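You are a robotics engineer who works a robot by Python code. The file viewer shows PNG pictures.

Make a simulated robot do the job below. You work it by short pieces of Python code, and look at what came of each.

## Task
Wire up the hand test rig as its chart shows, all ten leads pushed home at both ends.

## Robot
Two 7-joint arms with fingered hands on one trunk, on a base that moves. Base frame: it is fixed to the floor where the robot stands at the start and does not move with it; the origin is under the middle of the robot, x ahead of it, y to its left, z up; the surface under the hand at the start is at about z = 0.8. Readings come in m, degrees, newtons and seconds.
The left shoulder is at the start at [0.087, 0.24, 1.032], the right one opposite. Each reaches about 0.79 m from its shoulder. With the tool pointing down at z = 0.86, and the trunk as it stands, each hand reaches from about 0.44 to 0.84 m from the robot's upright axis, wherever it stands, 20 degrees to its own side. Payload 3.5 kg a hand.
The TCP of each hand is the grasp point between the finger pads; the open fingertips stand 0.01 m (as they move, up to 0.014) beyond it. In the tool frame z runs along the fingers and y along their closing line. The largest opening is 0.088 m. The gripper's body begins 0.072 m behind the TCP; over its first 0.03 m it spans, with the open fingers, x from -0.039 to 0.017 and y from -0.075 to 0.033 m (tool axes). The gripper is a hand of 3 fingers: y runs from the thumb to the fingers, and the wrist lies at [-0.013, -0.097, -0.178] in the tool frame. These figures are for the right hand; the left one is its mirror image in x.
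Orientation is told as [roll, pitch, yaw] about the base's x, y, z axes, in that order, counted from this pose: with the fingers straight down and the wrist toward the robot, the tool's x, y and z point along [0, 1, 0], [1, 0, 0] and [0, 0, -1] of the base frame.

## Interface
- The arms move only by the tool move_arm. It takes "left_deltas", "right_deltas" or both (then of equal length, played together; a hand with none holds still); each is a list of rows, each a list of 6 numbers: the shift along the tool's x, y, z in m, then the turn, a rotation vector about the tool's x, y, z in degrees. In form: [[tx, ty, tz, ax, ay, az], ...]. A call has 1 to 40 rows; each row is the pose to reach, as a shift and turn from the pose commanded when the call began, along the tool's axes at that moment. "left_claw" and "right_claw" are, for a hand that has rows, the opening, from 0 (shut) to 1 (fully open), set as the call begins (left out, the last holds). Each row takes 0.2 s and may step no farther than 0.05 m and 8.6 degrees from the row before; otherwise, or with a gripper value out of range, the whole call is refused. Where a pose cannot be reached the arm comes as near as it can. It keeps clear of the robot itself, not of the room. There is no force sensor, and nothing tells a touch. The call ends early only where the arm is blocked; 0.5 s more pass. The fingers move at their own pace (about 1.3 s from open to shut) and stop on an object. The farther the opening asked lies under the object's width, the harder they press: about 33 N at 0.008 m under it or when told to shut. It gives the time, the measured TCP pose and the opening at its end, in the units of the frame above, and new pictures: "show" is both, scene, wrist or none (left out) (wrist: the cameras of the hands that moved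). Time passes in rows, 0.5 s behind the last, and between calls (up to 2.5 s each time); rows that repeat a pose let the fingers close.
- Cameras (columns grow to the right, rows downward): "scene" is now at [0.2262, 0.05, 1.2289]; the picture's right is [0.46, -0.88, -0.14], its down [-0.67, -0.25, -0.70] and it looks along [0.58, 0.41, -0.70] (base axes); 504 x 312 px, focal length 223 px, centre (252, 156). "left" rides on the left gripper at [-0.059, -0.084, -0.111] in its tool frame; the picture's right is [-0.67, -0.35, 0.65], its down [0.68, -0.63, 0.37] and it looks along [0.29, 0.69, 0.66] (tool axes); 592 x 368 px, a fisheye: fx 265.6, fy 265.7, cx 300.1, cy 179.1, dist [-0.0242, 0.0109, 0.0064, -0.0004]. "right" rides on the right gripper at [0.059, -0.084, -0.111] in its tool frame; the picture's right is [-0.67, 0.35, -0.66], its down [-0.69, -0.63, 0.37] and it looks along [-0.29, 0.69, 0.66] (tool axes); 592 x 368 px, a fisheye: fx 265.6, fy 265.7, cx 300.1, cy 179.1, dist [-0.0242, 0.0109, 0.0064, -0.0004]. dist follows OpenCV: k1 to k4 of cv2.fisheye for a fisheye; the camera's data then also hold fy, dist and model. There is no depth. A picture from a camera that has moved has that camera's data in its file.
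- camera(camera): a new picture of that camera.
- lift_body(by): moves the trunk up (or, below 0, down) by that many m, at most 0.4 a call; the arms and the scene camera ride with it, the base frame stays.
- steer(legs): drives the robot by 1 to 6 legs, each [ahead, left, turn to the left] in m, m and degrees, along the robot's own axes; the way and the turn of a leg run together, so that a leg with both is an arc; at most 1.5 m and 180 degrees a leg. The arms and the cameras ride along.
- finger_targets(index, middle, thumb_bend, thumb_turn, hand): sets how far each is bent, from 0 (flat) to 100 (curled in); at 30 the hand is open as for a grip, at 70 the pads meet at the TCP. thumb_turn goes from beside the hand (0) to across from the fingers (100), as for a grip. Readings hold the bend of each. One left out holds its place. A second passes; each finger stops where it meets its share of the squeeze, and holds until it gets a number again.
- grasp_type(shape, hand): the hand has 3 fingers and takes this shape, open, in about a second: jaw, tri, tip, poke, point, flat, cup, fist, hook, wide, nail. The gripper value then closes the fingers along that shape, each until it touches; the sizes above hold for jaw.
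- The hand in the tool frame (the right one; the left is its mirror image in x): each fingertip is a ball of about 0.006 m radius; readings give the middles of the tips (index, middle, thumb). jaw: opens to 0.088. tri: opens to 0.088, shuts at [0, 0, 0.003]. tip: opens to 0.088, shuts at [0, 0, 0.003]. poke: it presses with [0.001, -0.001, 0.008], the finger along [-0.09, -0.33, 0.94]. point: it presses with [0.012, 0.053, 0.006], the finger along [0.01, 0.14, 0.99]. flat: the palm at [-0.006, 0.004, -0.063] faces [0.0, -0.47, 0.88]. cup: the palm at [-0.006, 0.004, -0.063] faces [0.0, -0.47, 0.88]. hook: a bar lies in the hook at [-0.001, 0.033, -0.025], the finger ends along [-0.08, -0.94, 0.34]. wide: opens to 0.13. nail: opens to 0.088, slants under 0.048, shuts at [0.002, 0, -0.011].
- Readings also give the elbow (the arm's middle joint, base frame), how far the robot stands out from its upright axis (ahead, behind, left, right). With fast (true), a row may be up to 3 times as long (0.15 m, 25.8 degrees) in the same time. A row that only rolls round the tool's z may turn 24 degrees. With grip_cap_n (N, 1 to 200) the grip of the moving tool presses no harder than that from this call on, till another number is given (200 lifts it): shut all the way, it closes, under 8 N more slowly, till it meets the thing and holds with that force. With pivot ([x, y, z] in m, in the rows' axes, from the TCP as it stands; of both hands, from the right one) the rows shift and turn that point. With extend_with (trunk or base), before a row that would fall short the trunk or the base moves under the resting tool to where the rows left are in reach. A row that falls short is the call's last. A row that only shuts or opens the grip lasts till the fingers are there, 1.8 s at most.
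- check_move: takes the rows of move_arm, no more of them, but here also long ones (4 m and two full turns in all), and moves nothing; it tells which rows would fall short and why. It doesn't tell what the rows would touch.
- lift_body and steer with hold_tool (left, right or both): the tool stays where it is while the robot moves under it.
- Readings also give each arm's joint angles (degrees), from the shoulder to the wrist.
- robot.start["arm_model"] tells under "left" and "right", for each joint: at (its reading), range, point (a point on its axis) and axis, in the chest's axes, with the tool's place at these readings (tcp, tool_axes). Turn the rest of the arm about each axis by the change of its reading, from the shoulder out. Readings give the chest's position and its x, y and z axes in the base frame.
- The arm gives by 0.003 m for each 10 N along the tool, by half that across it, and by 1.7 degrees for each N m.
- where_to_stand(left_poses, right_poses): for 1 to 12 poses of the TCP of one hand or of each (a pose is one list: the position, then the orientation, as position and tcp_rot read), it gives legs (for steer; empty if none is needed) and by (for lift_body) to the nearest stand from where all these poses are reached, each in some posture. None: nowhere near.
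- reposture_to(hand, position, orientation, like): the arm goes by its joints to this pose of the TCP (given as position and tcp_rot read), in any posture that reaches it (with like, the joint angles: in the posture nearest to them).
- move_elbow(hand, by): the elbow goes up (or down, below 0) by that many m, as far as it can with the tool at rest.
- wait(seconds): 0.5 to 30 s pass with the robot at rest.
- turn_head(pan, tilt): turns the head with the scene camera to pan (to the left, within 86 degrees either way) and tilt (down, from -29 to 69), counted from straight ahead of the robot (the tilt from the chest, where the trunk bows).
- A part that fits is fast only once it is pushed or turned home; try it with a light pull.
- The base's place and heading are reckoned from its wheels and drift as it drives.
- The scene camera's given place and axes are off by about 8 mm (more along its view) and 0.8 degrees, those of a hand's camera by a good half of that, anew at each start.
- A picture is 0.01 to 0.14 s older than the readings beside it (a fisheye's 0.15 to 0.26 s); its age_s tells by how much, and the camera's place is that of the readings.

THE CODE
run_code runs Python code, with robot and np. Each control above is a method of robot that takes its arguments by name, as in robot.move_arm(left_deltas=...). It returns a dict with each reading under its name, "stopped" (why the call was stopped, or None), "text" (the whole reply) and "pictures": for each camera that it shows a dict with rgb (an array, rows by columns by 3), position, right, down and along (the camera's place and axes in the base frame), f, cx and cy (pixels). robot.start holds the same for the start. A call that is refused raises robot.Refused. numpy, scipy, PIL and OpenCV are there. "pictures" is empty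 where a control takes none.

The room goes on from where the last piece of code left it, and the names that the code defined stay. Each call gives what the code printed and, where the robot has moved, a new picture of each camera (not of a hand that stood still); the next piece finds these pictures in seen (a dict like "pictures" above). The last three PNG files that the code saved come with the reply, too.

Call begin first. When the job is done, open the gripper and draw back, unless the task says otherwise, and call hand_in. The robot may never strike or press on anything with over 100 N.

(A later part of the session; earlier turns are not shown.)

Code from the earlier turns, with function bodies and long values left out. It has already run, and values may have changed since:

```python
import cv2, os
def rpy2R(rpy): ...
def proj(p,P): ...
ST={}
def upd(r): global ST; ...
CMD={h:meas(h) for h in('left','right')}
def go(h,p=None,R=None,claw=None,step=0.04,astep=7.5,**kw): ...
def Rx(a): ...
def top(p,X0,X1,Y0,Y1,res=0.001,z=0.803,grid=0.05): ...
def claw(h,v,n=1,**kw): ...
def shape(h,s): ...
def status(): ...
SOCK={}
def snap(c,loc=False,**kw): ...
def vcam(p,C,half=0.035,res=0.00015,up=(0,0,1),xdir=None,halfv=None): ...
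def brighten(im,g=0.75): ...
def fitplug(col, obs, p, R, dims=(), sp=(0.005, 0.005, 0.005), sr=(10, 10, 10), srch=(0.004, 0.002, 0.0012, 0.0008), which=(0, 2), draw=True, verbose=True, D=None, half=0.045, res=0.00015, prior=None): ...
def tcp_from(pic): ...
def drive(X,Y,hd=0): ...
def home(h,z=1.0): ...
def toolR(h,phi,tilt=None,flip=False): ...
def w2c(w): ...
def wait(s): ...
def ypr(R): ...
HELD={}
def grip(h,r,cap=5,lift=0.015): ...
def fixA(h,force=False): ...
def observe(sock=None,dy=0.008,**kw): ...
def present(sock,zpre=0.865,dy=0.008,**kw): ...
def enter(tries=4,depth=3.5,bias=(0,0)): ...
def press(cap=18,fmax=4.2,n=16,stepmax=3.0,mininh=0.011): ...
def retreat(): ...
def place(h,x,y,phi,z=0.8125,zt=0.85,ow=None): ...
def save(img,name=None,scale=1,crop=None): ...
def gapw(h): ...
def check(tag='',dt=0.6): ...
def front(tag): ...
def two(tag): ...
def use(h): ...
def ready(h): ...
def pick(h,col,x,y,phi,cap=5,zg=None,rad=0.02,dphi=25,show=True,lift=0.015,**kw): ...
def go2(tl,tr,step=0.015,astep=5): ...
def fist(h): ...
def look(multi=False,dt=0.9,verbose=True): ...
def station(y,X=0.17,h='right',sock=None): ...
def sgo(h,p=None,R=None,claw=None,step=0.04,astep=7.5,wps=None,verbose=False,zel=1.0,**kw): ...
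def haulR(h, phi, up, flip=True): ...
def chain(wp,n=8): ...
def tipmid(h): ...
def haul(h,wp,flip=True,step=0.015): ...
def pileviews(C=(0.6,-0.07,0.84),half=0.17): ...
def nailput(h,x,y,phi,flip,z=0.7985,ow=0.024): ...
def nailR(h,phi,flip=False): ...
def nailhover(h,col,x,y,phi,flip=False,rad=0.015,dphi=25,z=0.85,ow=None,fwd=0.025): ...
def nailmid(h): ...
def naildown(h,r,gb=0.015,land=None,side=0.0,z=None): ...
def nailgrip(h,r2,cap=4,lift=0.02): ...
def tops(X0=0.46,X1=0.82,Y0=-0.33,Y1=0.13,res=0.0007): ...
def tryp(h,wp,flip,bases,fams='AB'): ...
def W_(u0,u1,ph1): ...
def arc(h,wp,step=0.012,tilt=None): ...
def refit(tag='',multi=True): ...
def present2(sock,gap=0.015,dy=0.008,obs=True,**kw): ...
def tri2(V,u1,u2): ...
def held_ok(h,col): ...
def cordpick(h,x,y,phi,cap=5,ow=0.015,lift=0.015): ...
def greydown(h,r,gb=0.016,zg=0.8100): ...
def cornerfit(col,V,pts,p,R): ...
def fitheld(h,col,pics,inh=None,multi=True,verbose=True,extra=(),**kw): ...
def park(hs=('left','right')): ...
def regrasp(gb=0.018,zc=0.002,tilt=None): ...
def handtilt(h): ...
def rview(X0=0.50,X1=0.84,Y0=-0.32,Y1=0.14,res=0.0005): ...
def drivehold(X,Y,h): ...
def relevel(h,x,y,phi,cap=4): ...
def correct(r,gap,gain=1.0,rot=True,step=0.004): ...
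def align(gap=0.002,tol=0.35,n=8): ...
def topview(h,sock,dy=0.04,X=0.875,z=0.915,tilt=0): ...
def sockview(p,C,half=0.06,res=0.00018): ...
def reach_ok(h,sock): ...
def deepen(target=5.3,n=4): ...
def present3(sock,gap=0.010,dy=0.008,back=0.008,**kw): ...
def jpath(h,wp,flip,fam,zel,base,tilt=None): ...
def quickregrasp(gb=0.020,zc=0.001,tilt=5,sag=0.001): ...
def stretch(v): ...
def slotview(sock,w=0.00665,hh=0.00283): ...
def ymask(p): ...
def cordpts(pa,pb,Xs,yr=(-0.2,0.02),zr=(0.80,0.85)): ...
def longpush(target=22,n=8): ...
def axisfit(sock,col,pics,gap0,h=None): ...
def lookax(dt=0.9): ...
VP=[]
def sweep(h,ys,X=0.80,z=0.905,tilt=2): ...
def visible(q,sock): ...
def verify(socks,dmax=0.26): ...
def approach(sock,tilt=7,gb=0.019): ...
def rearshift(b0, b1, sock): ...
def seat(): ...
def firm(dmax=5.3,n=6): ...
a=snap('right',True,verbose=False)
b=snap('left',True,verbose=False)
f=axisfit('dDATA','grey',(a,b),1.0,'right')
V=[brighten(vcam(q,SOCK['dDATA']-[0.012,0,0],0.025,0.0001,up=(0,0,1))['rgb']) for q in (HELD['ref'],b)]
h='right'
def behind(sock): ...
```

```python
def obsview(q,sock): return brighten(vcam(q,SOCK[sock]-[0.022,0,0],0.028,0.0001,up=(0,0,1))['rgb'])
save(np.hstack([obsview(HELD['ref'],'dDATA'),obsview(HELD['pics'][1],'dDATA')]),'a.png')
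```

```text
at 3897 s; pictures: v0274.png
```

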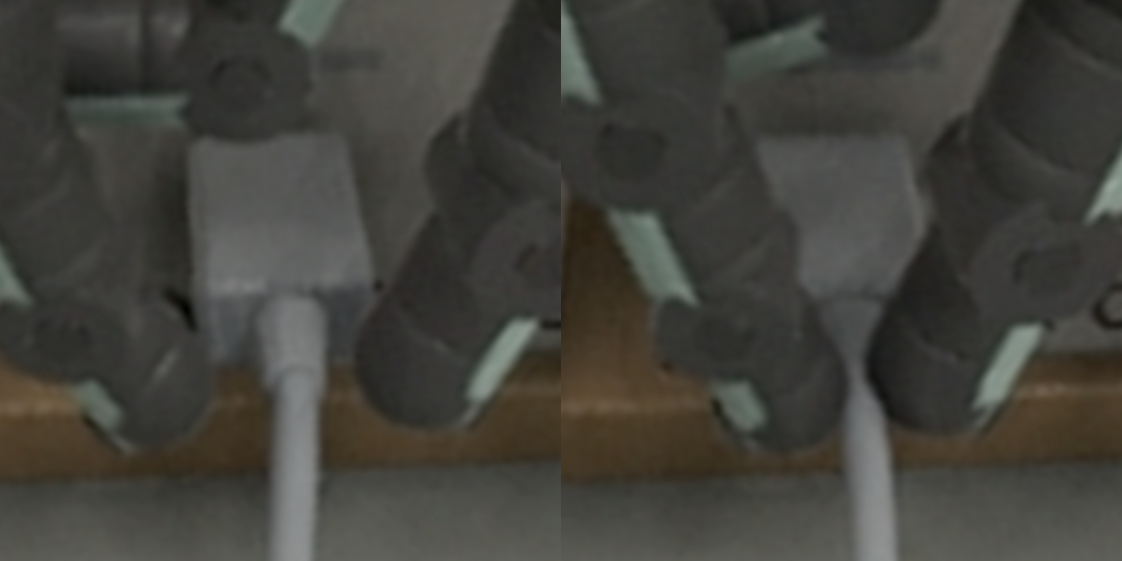

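```python
def frontedge(q,sock):
    # height in the observer's picture of the plug's front top edge, as an X offset (mm), from a strip down the plug's top
    xs=np.arange(-0.006,0.006,0.0001); P=np.array([[SOCK[sock]+[x,y,0.005] for y in np.arange(-0.004,0.0041,0.0005)] for x in xs])
    uv=proj(q,P.reshape(-1,3)).reshape(len(xs),-1,2).astype(np.float32)
    I=cv2.remap(q['rgb'].astype(np.float32),uv[...,0],uv[...,1],cv2.INTER_LANCZOS4).mean(1); s=cv2.GaussianBlur(I[:,2:3],(1,0),0,sigmaY=4)[:,0]
    d=np.gradient(s); i=np.argmin(d); return round(-xs[i]*1e3,2)
def firm2(dmax=5.0,n=9):
    h='right'; sock=HELD['sock']
    for i in range(n):
        go(h,CMD[h][0]+[0.002,0,0],None,step=0.002,verbose=False); wait(0.8)
        a=snap(h,True,verbose=False); b=snap('left',True,verbose=False); T=tcp_from(a); defl=HELD['b0']-(T[0]-CMD[h][0])[0]*1e3; HELD['pics']=(a,b)
        tips=np.array(ST['right_fingertips'])[[0,2]]@T[1].T+T[0]
        print('defl %.1f'%defl,'tips',((tips-SOCK[sock])*1e3).round(1).tolist(),'front',frontedge(b,sock),a['nloc'],b['nloc'])
        if defl>dmax or (0.85-tips[:,0].max())<0.030: break
    return defl
print(frontedge(HELD['pics'][1],'dDATA'))
defl=firm2()
save(np.hstack([obsview(HELD['ref'],'dDATA'),obsview(HELD['pics'][1],'dDATA')]),'a.png')
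```

```text
1.1
defl 1.3 tips [[-41.3, 6.6, -1.2], [-40.5, -7.0, 0.4]] front 1.4 7 28
defl 2.1 tips [[-40.1, 6.8, 0.1], [-39.4, -7.2, 1.4]] front 0.9 7 28
defl 3.1 tips [[-39.1, 6.8, -0.3], [-40.0, -7.5, 0.1]] front 1.2 5 27
defl 3.1 tips [[-37.2, 6.9, -0.5], [-39.5, -5.1, -0.1]] front 1.1 6 28
defl 2.3 tips [[-36.0, 5.7, -0.9], [-36.8, -6.0, 0.4]] front 1.8 6 28
defl 3.5 tips [[-35.2, 6.1, -1.0], [-37.2, -5.6, -0.1]] front 2.1 8 28
defl 4.6 tips [[-34.3, 6.5, -0.1], [-36.3, -5.2, 0.9]] front 1.7 8 29
defl 6.0 tips [[-33.7, 6.4, 0.2], [-36.7, -5.2, 1.9]] front 1.5 6 29
at 3907 s; pictures: scene, right, v0275.png
```

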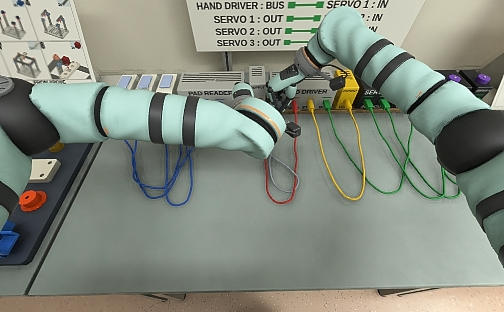

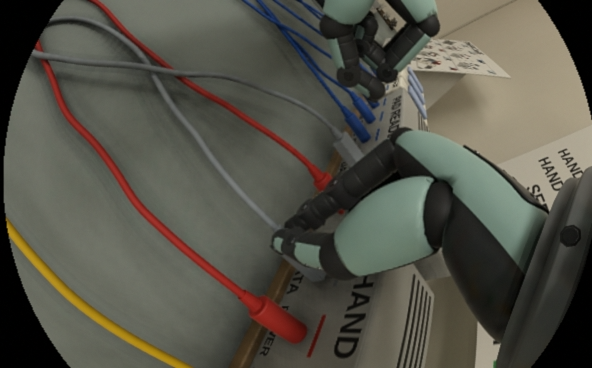

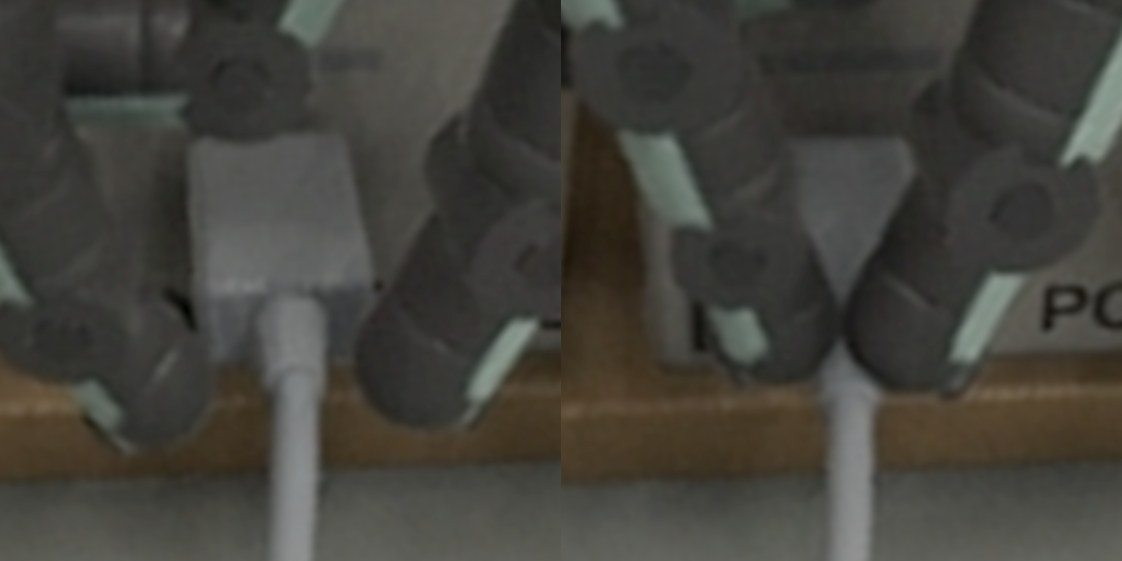

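```python
h='right'
go(h,CMD[h][0]-[0.0045,0,0],None,step=0.002,verbose=False)
claw(h,0.2,n=4,verbose=False)
go(h,CMD[h][0]-[0.007,0,0],None,step=0.003,verbose=False)
go(h,CMD[h][0]+[-0.01,0,0.05],None,step=0.01,verbose=False); wait(0.8)
b=snap('left',True,verbose=False); print('front',frontedge(b,'dDATA'))
save(np.hstack([obsview(HELD['ref'],'dDATA'),obsview(b,'dDATA')]),'a.png')
sgo(h,[0.78,0.03,0.91],toolR(h,0,2)); wait(0.9); a=snap(h,True); b=snap('left',True)
f=fitplug('grey',[(a,None,None),(b,None,None)],SOCK['dDATA']-[0.0008,0,0],np.eye(3),dims=('L','W','H'),srch=(0.0015,0.0012,0.001,0.0008),sp=(0.003,0.0004,0.0004),sr=(2,3,2),res=0.00011,half=0.03)
print(((f['p']-SOCK['dDATA'])*1e3).round(2),'rear',((f['p'][0]-f['D']['L']-0.85)*1e3).round(2)); save(np.hstack(f['ims']),'b.png')
```

```text
front 1.1
loc right 1710 n 10 / 10 face 8 med 0.05 d mm [-1.9  1.  -0.3] deg [-0.02  0.    0.08] sd [0.18 0.16 0.3 ]
loc left 1711 n 43 / 44 face 27 med 0.05 d mm [-1.  -0.4  0.3] deg [ 0.02 -0.01 -0.02] sd [0.05 0.11 0.08]
fit grey p [0.8489 0.056  0.841 ] ypr [ 0.   0.5 -0. ] sd mm [0.42 0.1  0.24] deg [0.82 0.7  0.31] inl [35, 82] of [61, 94] {'L': np.float64(29.13), 'W': np.float64(16.85), 'H': np.float64(10.05)}
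[-1.14 -0.04  0.14] rear -30.27
at 3915 s; pictures: scene, right, v0276.png, v0277.png
```

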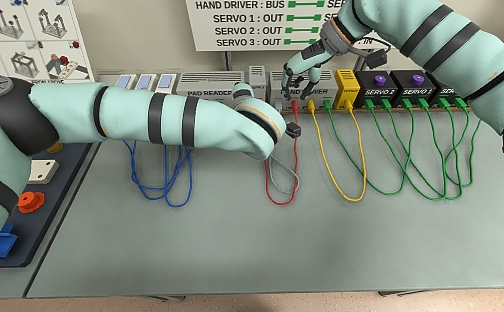

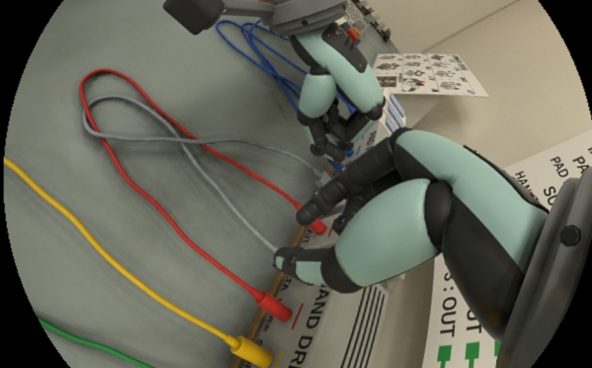

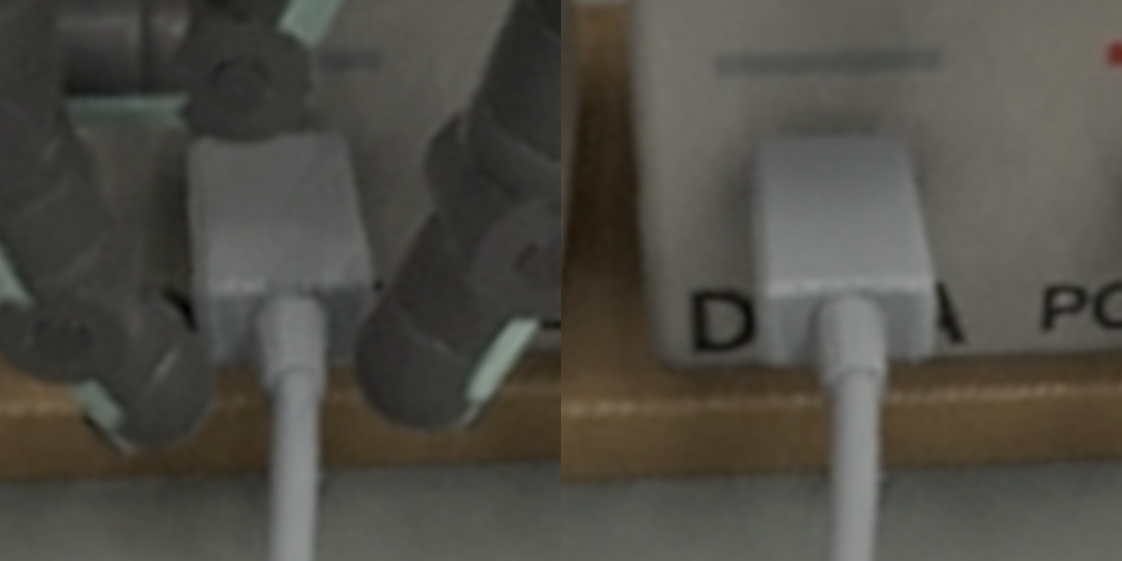

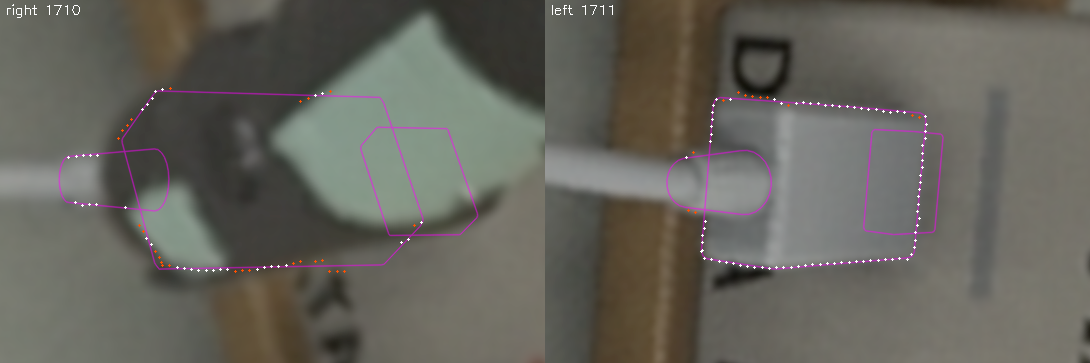

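```python
sgo('left',wps=[(CMD['left'][0]+[-0.04,0.04,0.05],None)]); sgo('left',*home('left'))
sgo('right',[0.76,0.03,0.94],toolR('right',0,2)); fist('right')
VP_old=list(VP); VP[:]=[]
sweep('right',[0.055,0.07,0.11,0.165,0.18],z=0.895)
sgo('right',[0.72,0.05,0.98],toolR('right',0,4)); sgo('right',*home('right'))
sgo('left',[0.74,0.2,0.96],toolR('left',0,4))
sweep('left',[0.16,0.15,0.11,0.05,0.04],z=0.895)
sgo('left',[0.72,0.2,0.98],toolR('left',0,4)); sgo('left',*home('left'))
verify(['dDATA','rDATA','supply','dPOWER'])
for s in ['dDATA','rDATA']:
    qs=[q for q in VP if q['nloc']>=6 and visible(q,s) and np.linalg.norm(q['position']-SOCK[s])<0.3]
    f=fitplug('grey',[(q,None,None) for q in qs],SOCK[s]-[0.0008,0,0],np.eye(3),dims=('L','W','H'),srch=(0.0015,0.0012,0.001,0.0008),sp=(0.003,0.0004,0.0004),sr=(2,2,2),res=0.00011,half=0.03)
    print(s,((f['p']-SOCK[s])*1e3).round(2),'rear',((f['p'][0]-f['D']['L']-0.85)*1e3).round(2))
```

```text
right 0.055 cam [ 0.736 -0.023  0.996] nloc 11 d [-0.8  0.6 -0.1] elb [ 0.56 -0.2   1.03]
right 0.07 cam [ 0.737 -0.008  0.998] nloc 7 d [-1.   0.9 -0.5] elb [ 0.56 -0.19  1.03]
right 0.11 cam [0.738 0.03  0.998] nloc 5 d [-0.6  1.  -0.2] elb [ 0.57 -0.15  1.03]
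right 0.165 cam [0.738 0.085 0.997] nloc 2 d [-0.9  1.1 -0.8] elb [ 0.58 -0.11  1.04]
right 0.18 cam [0.738 0.103 0.997] nloc 3 d [-0.9  1.5 -0.2] elb [ 0.58 -0.1   1.04]
left 0.16 cam [0.739 0.233 1.002] nloc 20 d [-0.8  2.5  0.5] elb [0.58 0.43 1.05]
left 0.15 cam [0.739 0.223 1.003] nloc 15 d [0.1 1.2 0. ] elb [0.58 0.42 1.05]
left 0.11 cam [0.739 0.184 1.002] nloc 18 d [-1.   1.9  0.1] elb [0.58 0.39 1.05]
left 0.05 cam [0.738 0.124 1.003] nloc 9 d [-0.   0.8 -0.4] elb [0.58 0.33 1.05]
left 0.04 cam [0.738 0.114 1.003] nloc 8 d [0.3 1.9 1. ] elb [0.58 0.32 1.05]
dDATA   grey   [-0.96 -0.24  0.14] [ 0.4  0.9 -1.2] ['r0.8(98/117)', 'l0.7(79/112)', 'r0.9(97/119)', 'l0.9(78/105)']
rDATA   grey   [-0.92  0.37  0.34] [1.3 1.3 0.7] ['l0.6(90/110)', 'l0.6(92/114)']
supply  red    [0.11 0.06 0.27] [ 0.4 -0.3 -0. ] ['l-0.3(98/102)']
dPOWER  red    [-0.21 -0.27  0.53] [-0.6  0.4 -0. ] ['r-0.2(94/95)']
fit grey p [0.849  0.0562 0.8407] ypr [ 0.8  1.1 -0.6] sd mm [0.11 0.06 0.15] deg [0.81 0.38 0.17] inl [112, 111, 90, 94] of [118, 118, 101, 108] {'L': np.float64(28.73), 'W': np.float64(16.85), 'H': np.float64(10.03)}
dDATA [-0.97  0.11 -0.22] rear -29.7
fit grey p [0.8491 0.1646 0.8406] ypr [ 1.   1.8 -0. ] sd mm [0.3  0.16 0.36] deg [1.18 1.31 0.56] inl [101, 96] of [114, 110] {'L': np.float64(28.99), 'W': np.float64(16.57), 'H': np.float64(10.18)}
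rDATA [-0.86  0.27 -0.11] rear -29.85
at 3952 s; pictures: scene, right, left, v0278.png
```

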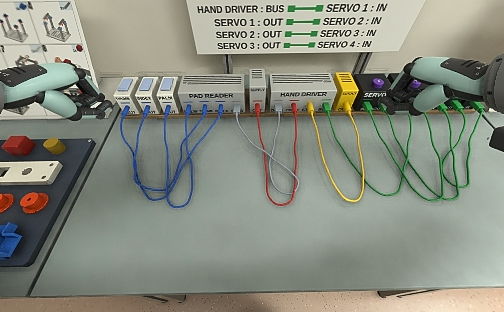

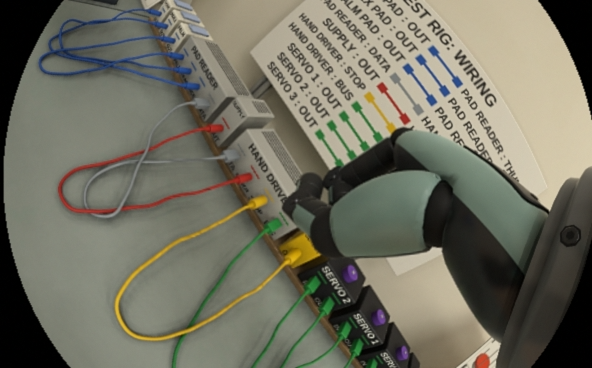

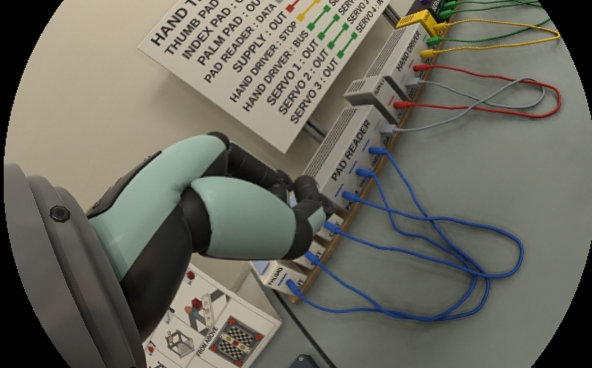

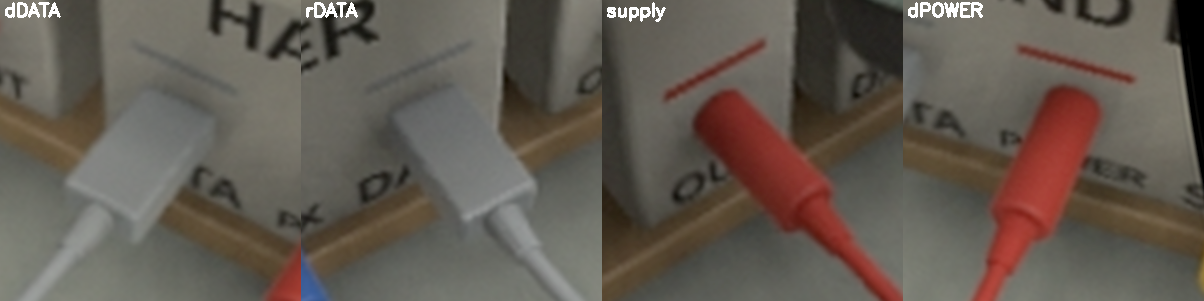

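```python
sgo('left',[0.70,0.27,0.93],rpy2R([0,5,-10])); wait(0.9)
q=snap('left'); sgo('left',[0.66,0.16,0.93],toolR('left',0,-5)); wait(0.9); q2=snap('left')
save(brighten(top(q,0.52,0.87,0.17,0.50,0.0004)),'a.png'); save(brighten(top(q2,0.52,0.87,0.17,0.50,0.0004)),'b.png')
sgo('left',*home('left'))
```

```text
at 3962 s; pictures: scene, v0279.png, v0280.png
```

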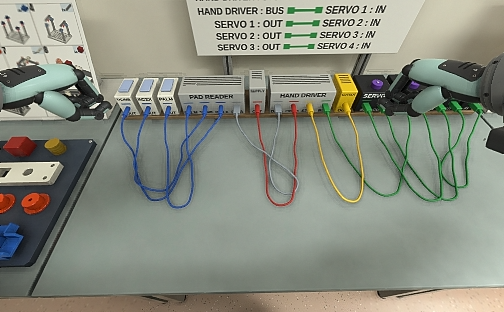

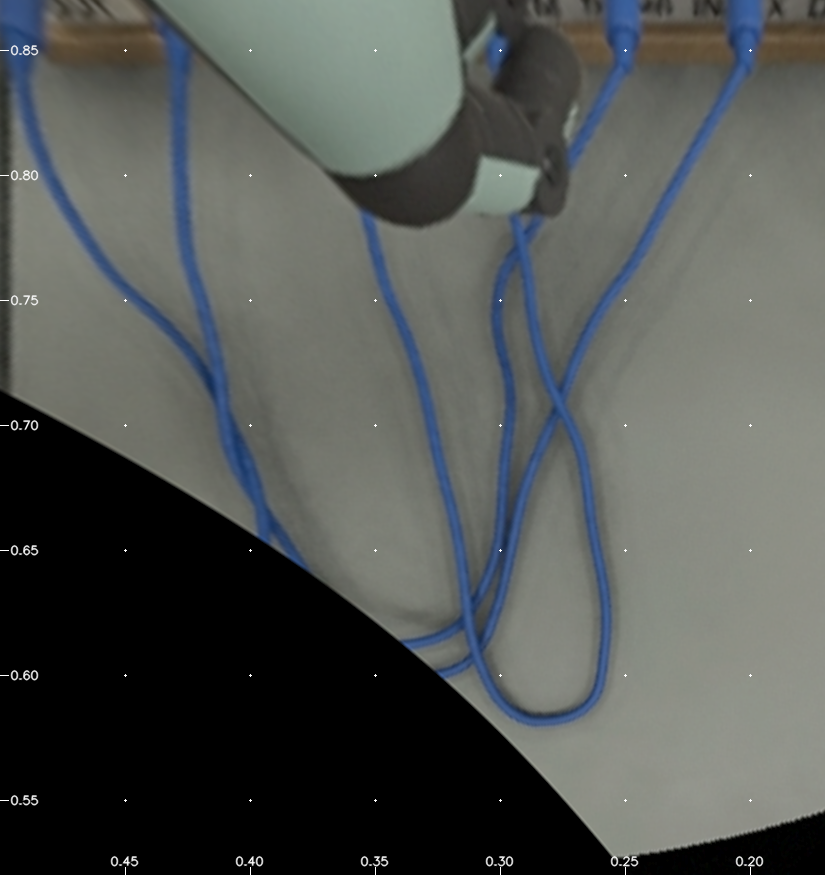

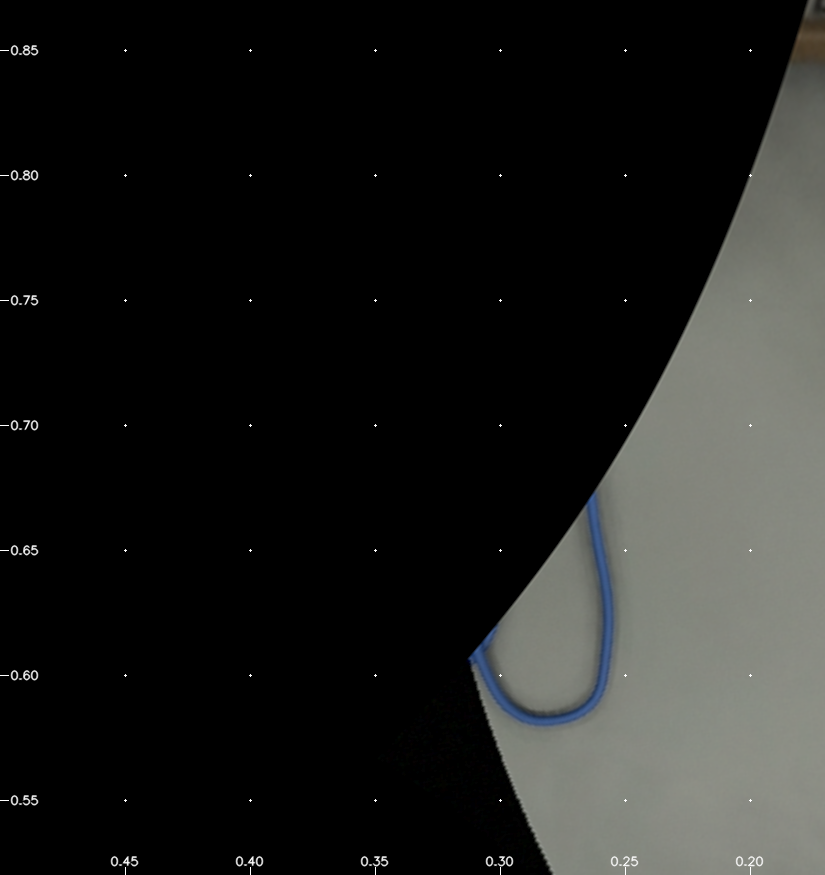

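```python
sel=[q for q in VP_old if (q['name']=='right' and q['position'][1]>0.26) or (q['name']=='left' and q['position'][1]>0.45)]
print([(q['name'],q['position'].round(2)) for q in sel])
ims=[brighten(vcam(q,[0.68,0.385,0.81],0.11,0.0003,xdir=np.array([1.,0,0]),halfv=0.05)['rgb']) for q in sel]
save(np.vstack(ims),'a.png')
```

```text
[('right', array([0.74, 0.27, 1.  ])), ('left', array([0.72, 0.52, 1.  ])), ('left', array([0.72, 0.47, 1.  ]))]
at 3962 s; pictures: v0281.png
```

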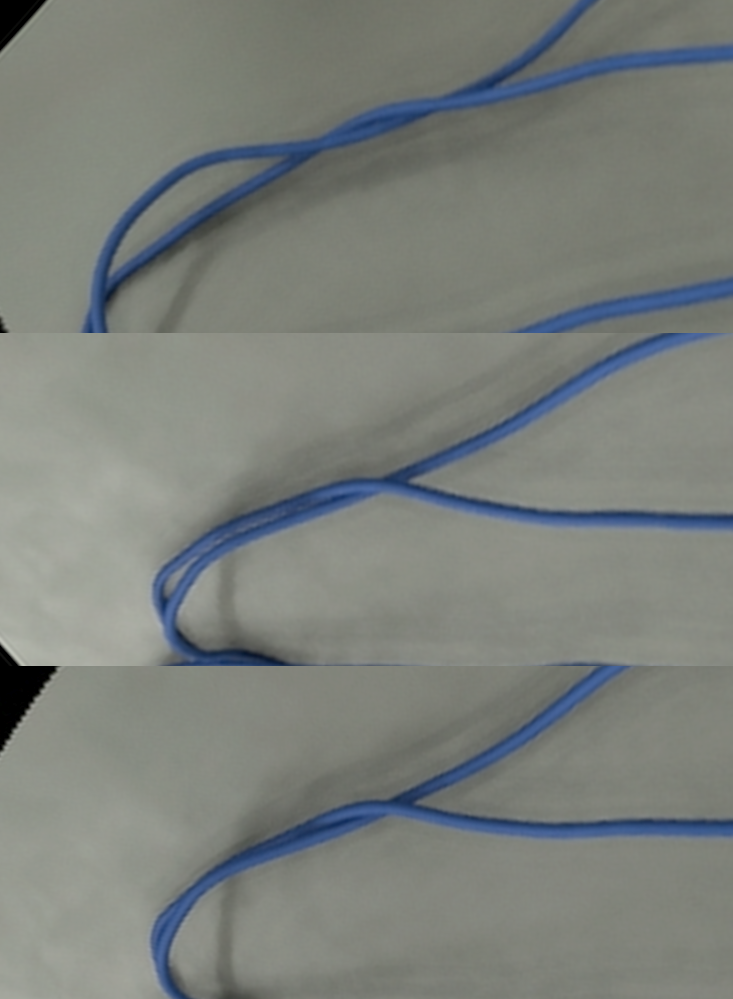

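```python
Q=[]
sgo('left',[0.70,0.38,0.95],toolR('left',0,0))
for p in [(0.74,0.385,0.88),(0.72,0.345,0.88),(0.72,0.29,0.88)]:
    sgo('left',p,toolR('left',0,0)); wait(0.9); Q.append(snap('left'))
sgo('left',[0.70,0.33,0.96],toolR('left',0,0)); sgo('left',*home('left'))
ims=[brighten(top(q,0.57,0.76,0.25,0.45,0.00035)) for q in Q]
save(np.hstack(ims[:2]),'a.png'); save(ims[2],'b.png')
```

```text
at 3974 s; pictures: scene, v0282.png, v0283.png
```

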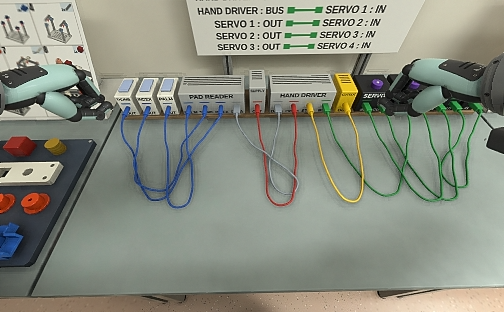

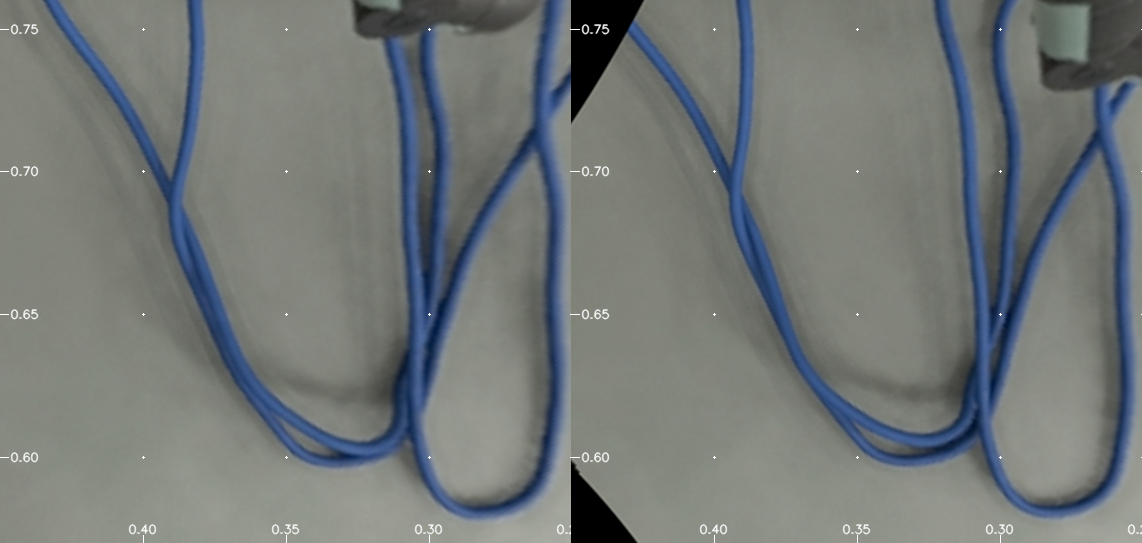

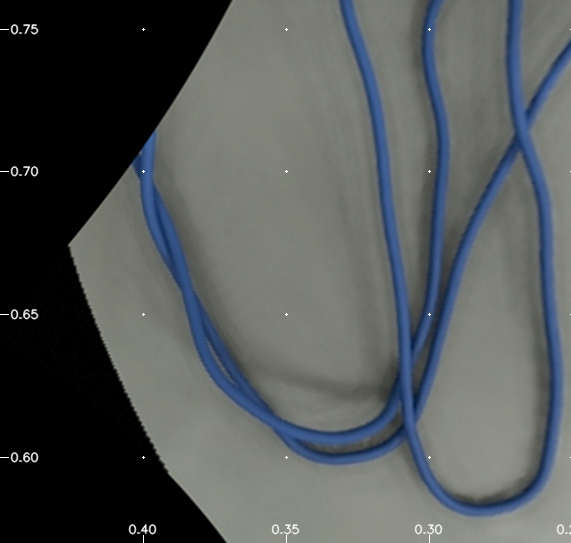

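```python
sgo('right',[0.70,0.15,0.95],toolR('right',0,0))
Q2=[]
for p in [(0.73,0.33,0.885),(0.73,0.375,0.885)]:
    try:
        sgo('right',p,toolR('right',0,0)); wait(0.9); Q2.append(snap('right'))
    except RuntimeError as e: print(e)
sgo('right',[0.70,0.15,0.97],toolR('right',0,0)); sgo('right',*home('right'))
allq=Q2+Q+sel[:2]
ims=[]
for q in allq:
    im=stretch(vcam(q,[0.665,0.385,0.825],0.06,0.00012,xdir=np.array([1.,0.3,0]),halfv=0.017)).copy(); cv2.putText(im,'%s %s'%(q['name'],q['position'].round(2)),(4,16),0,0.5,(255,255,255),1); ims.append(im)
save(np.vstack(ims[:4]),'a.png'); save(np.vstack(ims[4:]),'b.png')
```

```text
NOT REACHABLE right right hand would fall short: row 2 (row 2: the arm would meet the robot's body; short by 0.018 m and 0.0 degrees; no clear posture reaches the last pose from here; it does with the base 0.1 m ahead and 0.0 to the left; it does with the tool turned by [27.0, -14.0, 0.0] degrees about the base axes; with extend_with the robot looks for a place from which the rows are in reach)
unreachable
at 3985 s; pictures: scene, v0284.png, v0285.png
```

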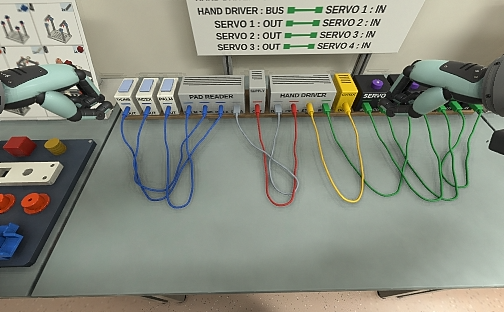

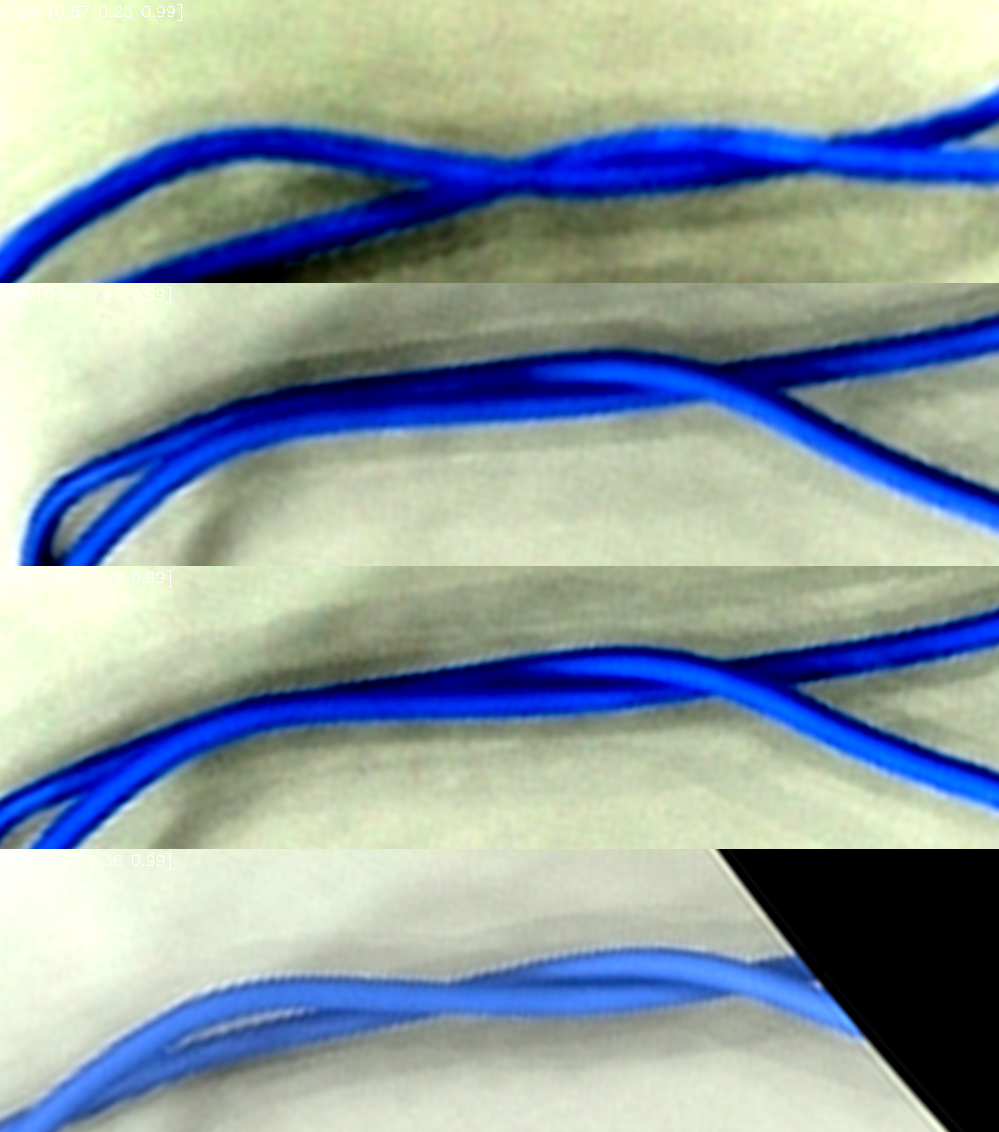

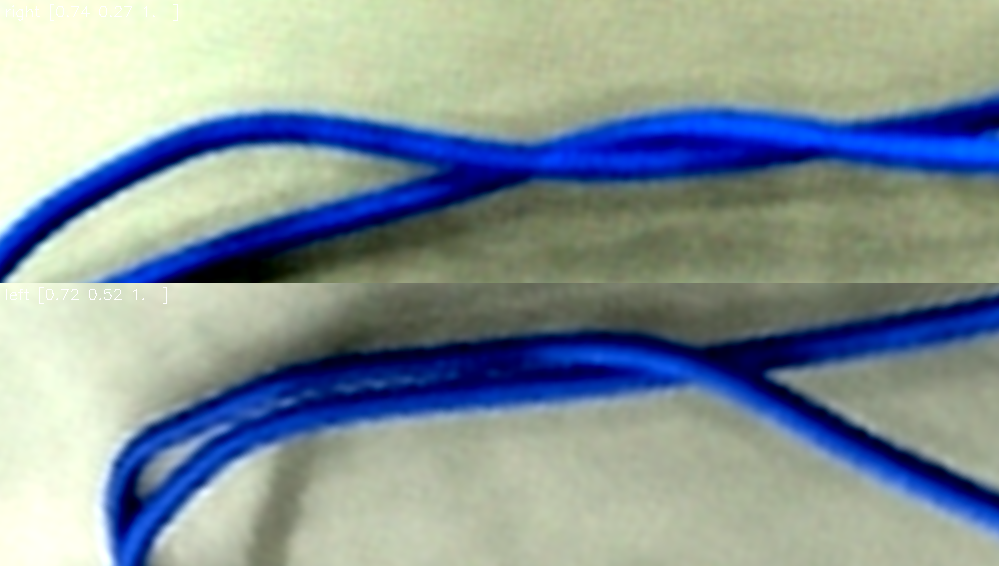

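```python
sel=[q for q in VP_old if q['name']=='right' and q['position'][1]<-0.38]
print([q['position'].round(2) for q in sel])
save(brighten(top(sel[-1],0.55,0.88,-0.52,-0.03,0.0005)),'a.png'); save(brighten(top(sel[1],0.55,0.88,-0.52,-0.03,0.0005)),'b.png')
```

```text
[array([ 0.73, -0.39,  1.01]), array([ 0.73, -0.44,  1.  ]), array([ 0.73, -0.49,  1.  ]), array([ 0.72, -0.54,  1.  ])]
at 3985 s; pictures: v0286.png, v0287.png
```

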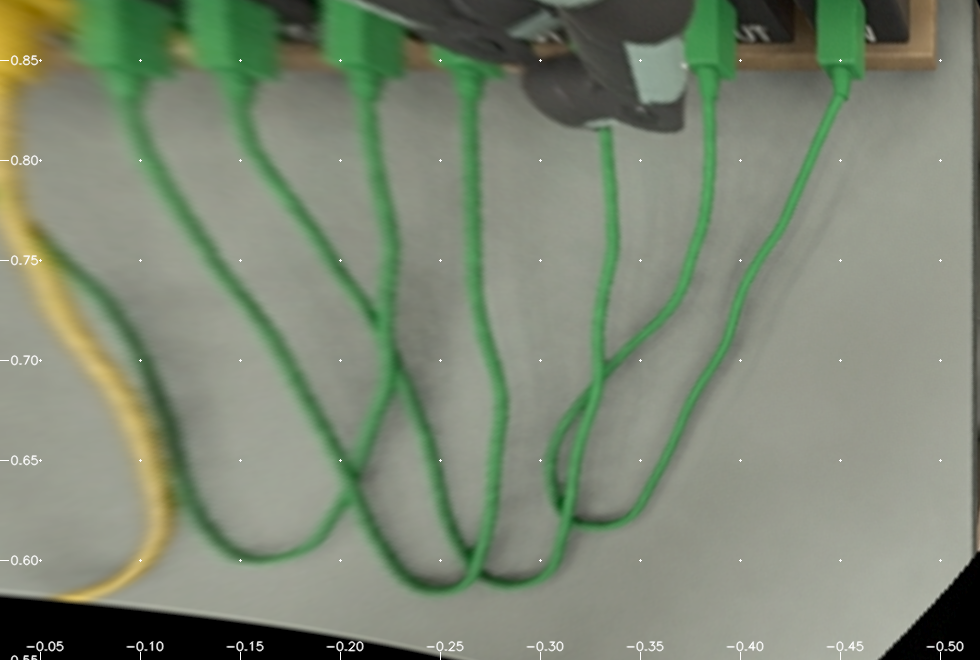

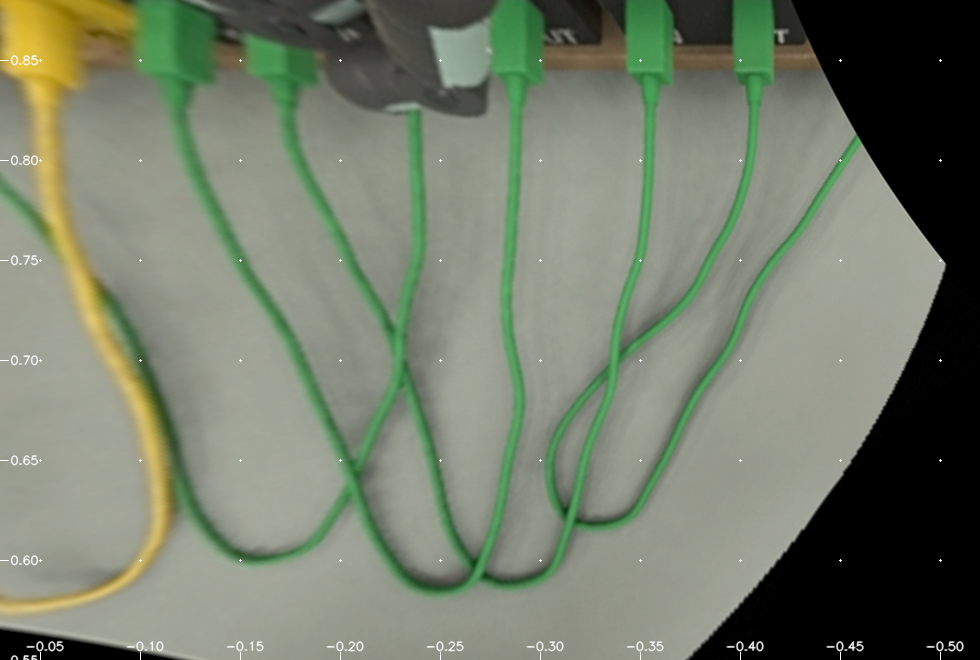

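```python
drive(-0.08,0.03,0)
for h in ('left','right'): shape(h,'jaw')
for h in ('left','right'): claw(h,1.0,n=3,grip_cap_n=200,verbose=False)
upd(robot.turn_head(pan=0,tilt=25)); wait(3)
s=snap('scene'); save(cv2.resize(s['rgb'],None,fx=2.2,fy=2.2,interpolation=cv2.INTER_CUBIC),'a.png'); status()
```

```text
left [0.4026 0.2486 1.0007] [  0.1 -15.  -25. ] cmderr [-0.9  0.3  0.7] w 0.0811 jaw q [83.9, 105.7, -51.1, 138.5, 92.2, -54.6, 61.0] elb [0.098 0.543 1.144]
right [ 0.403  -0.1906  1.0022] [ -0.  -15.   25.2] cmderr [ 0.1  0.1 -0.1] w 0.087 jaw q [80.8, 103.1, -46.7, 137.9, 92.6, -56.9, 61.8] elb [ 0.107 -0.493  1.14 ]
base [-0.0723  0.0216 -0.2724] chest [-0.0198  0.0264  1.0517] t 3997.2
at 3998 s; pictures: scene, right, left, v0288.png
```

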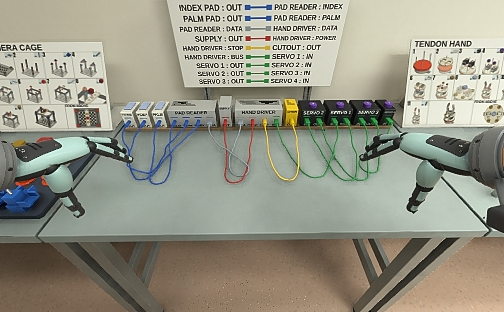

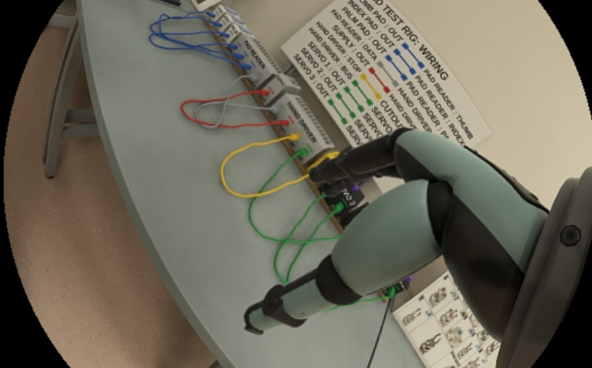

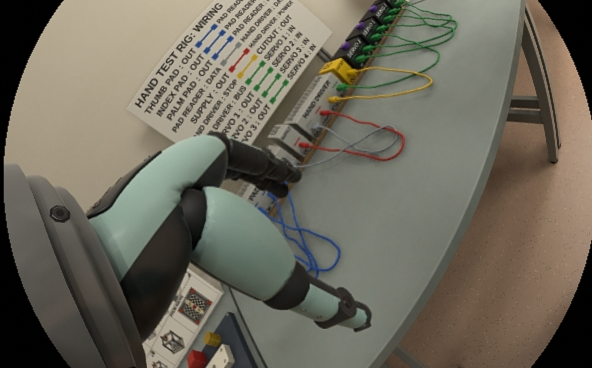

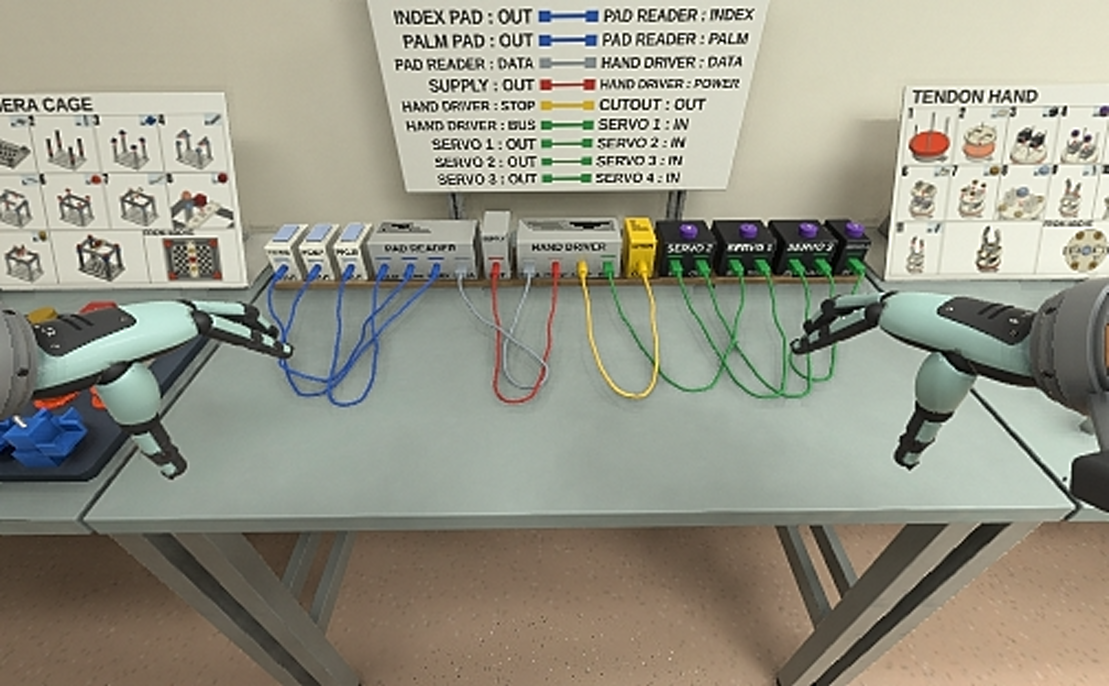

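Request:
hand_in()

```text
Handed in.
```

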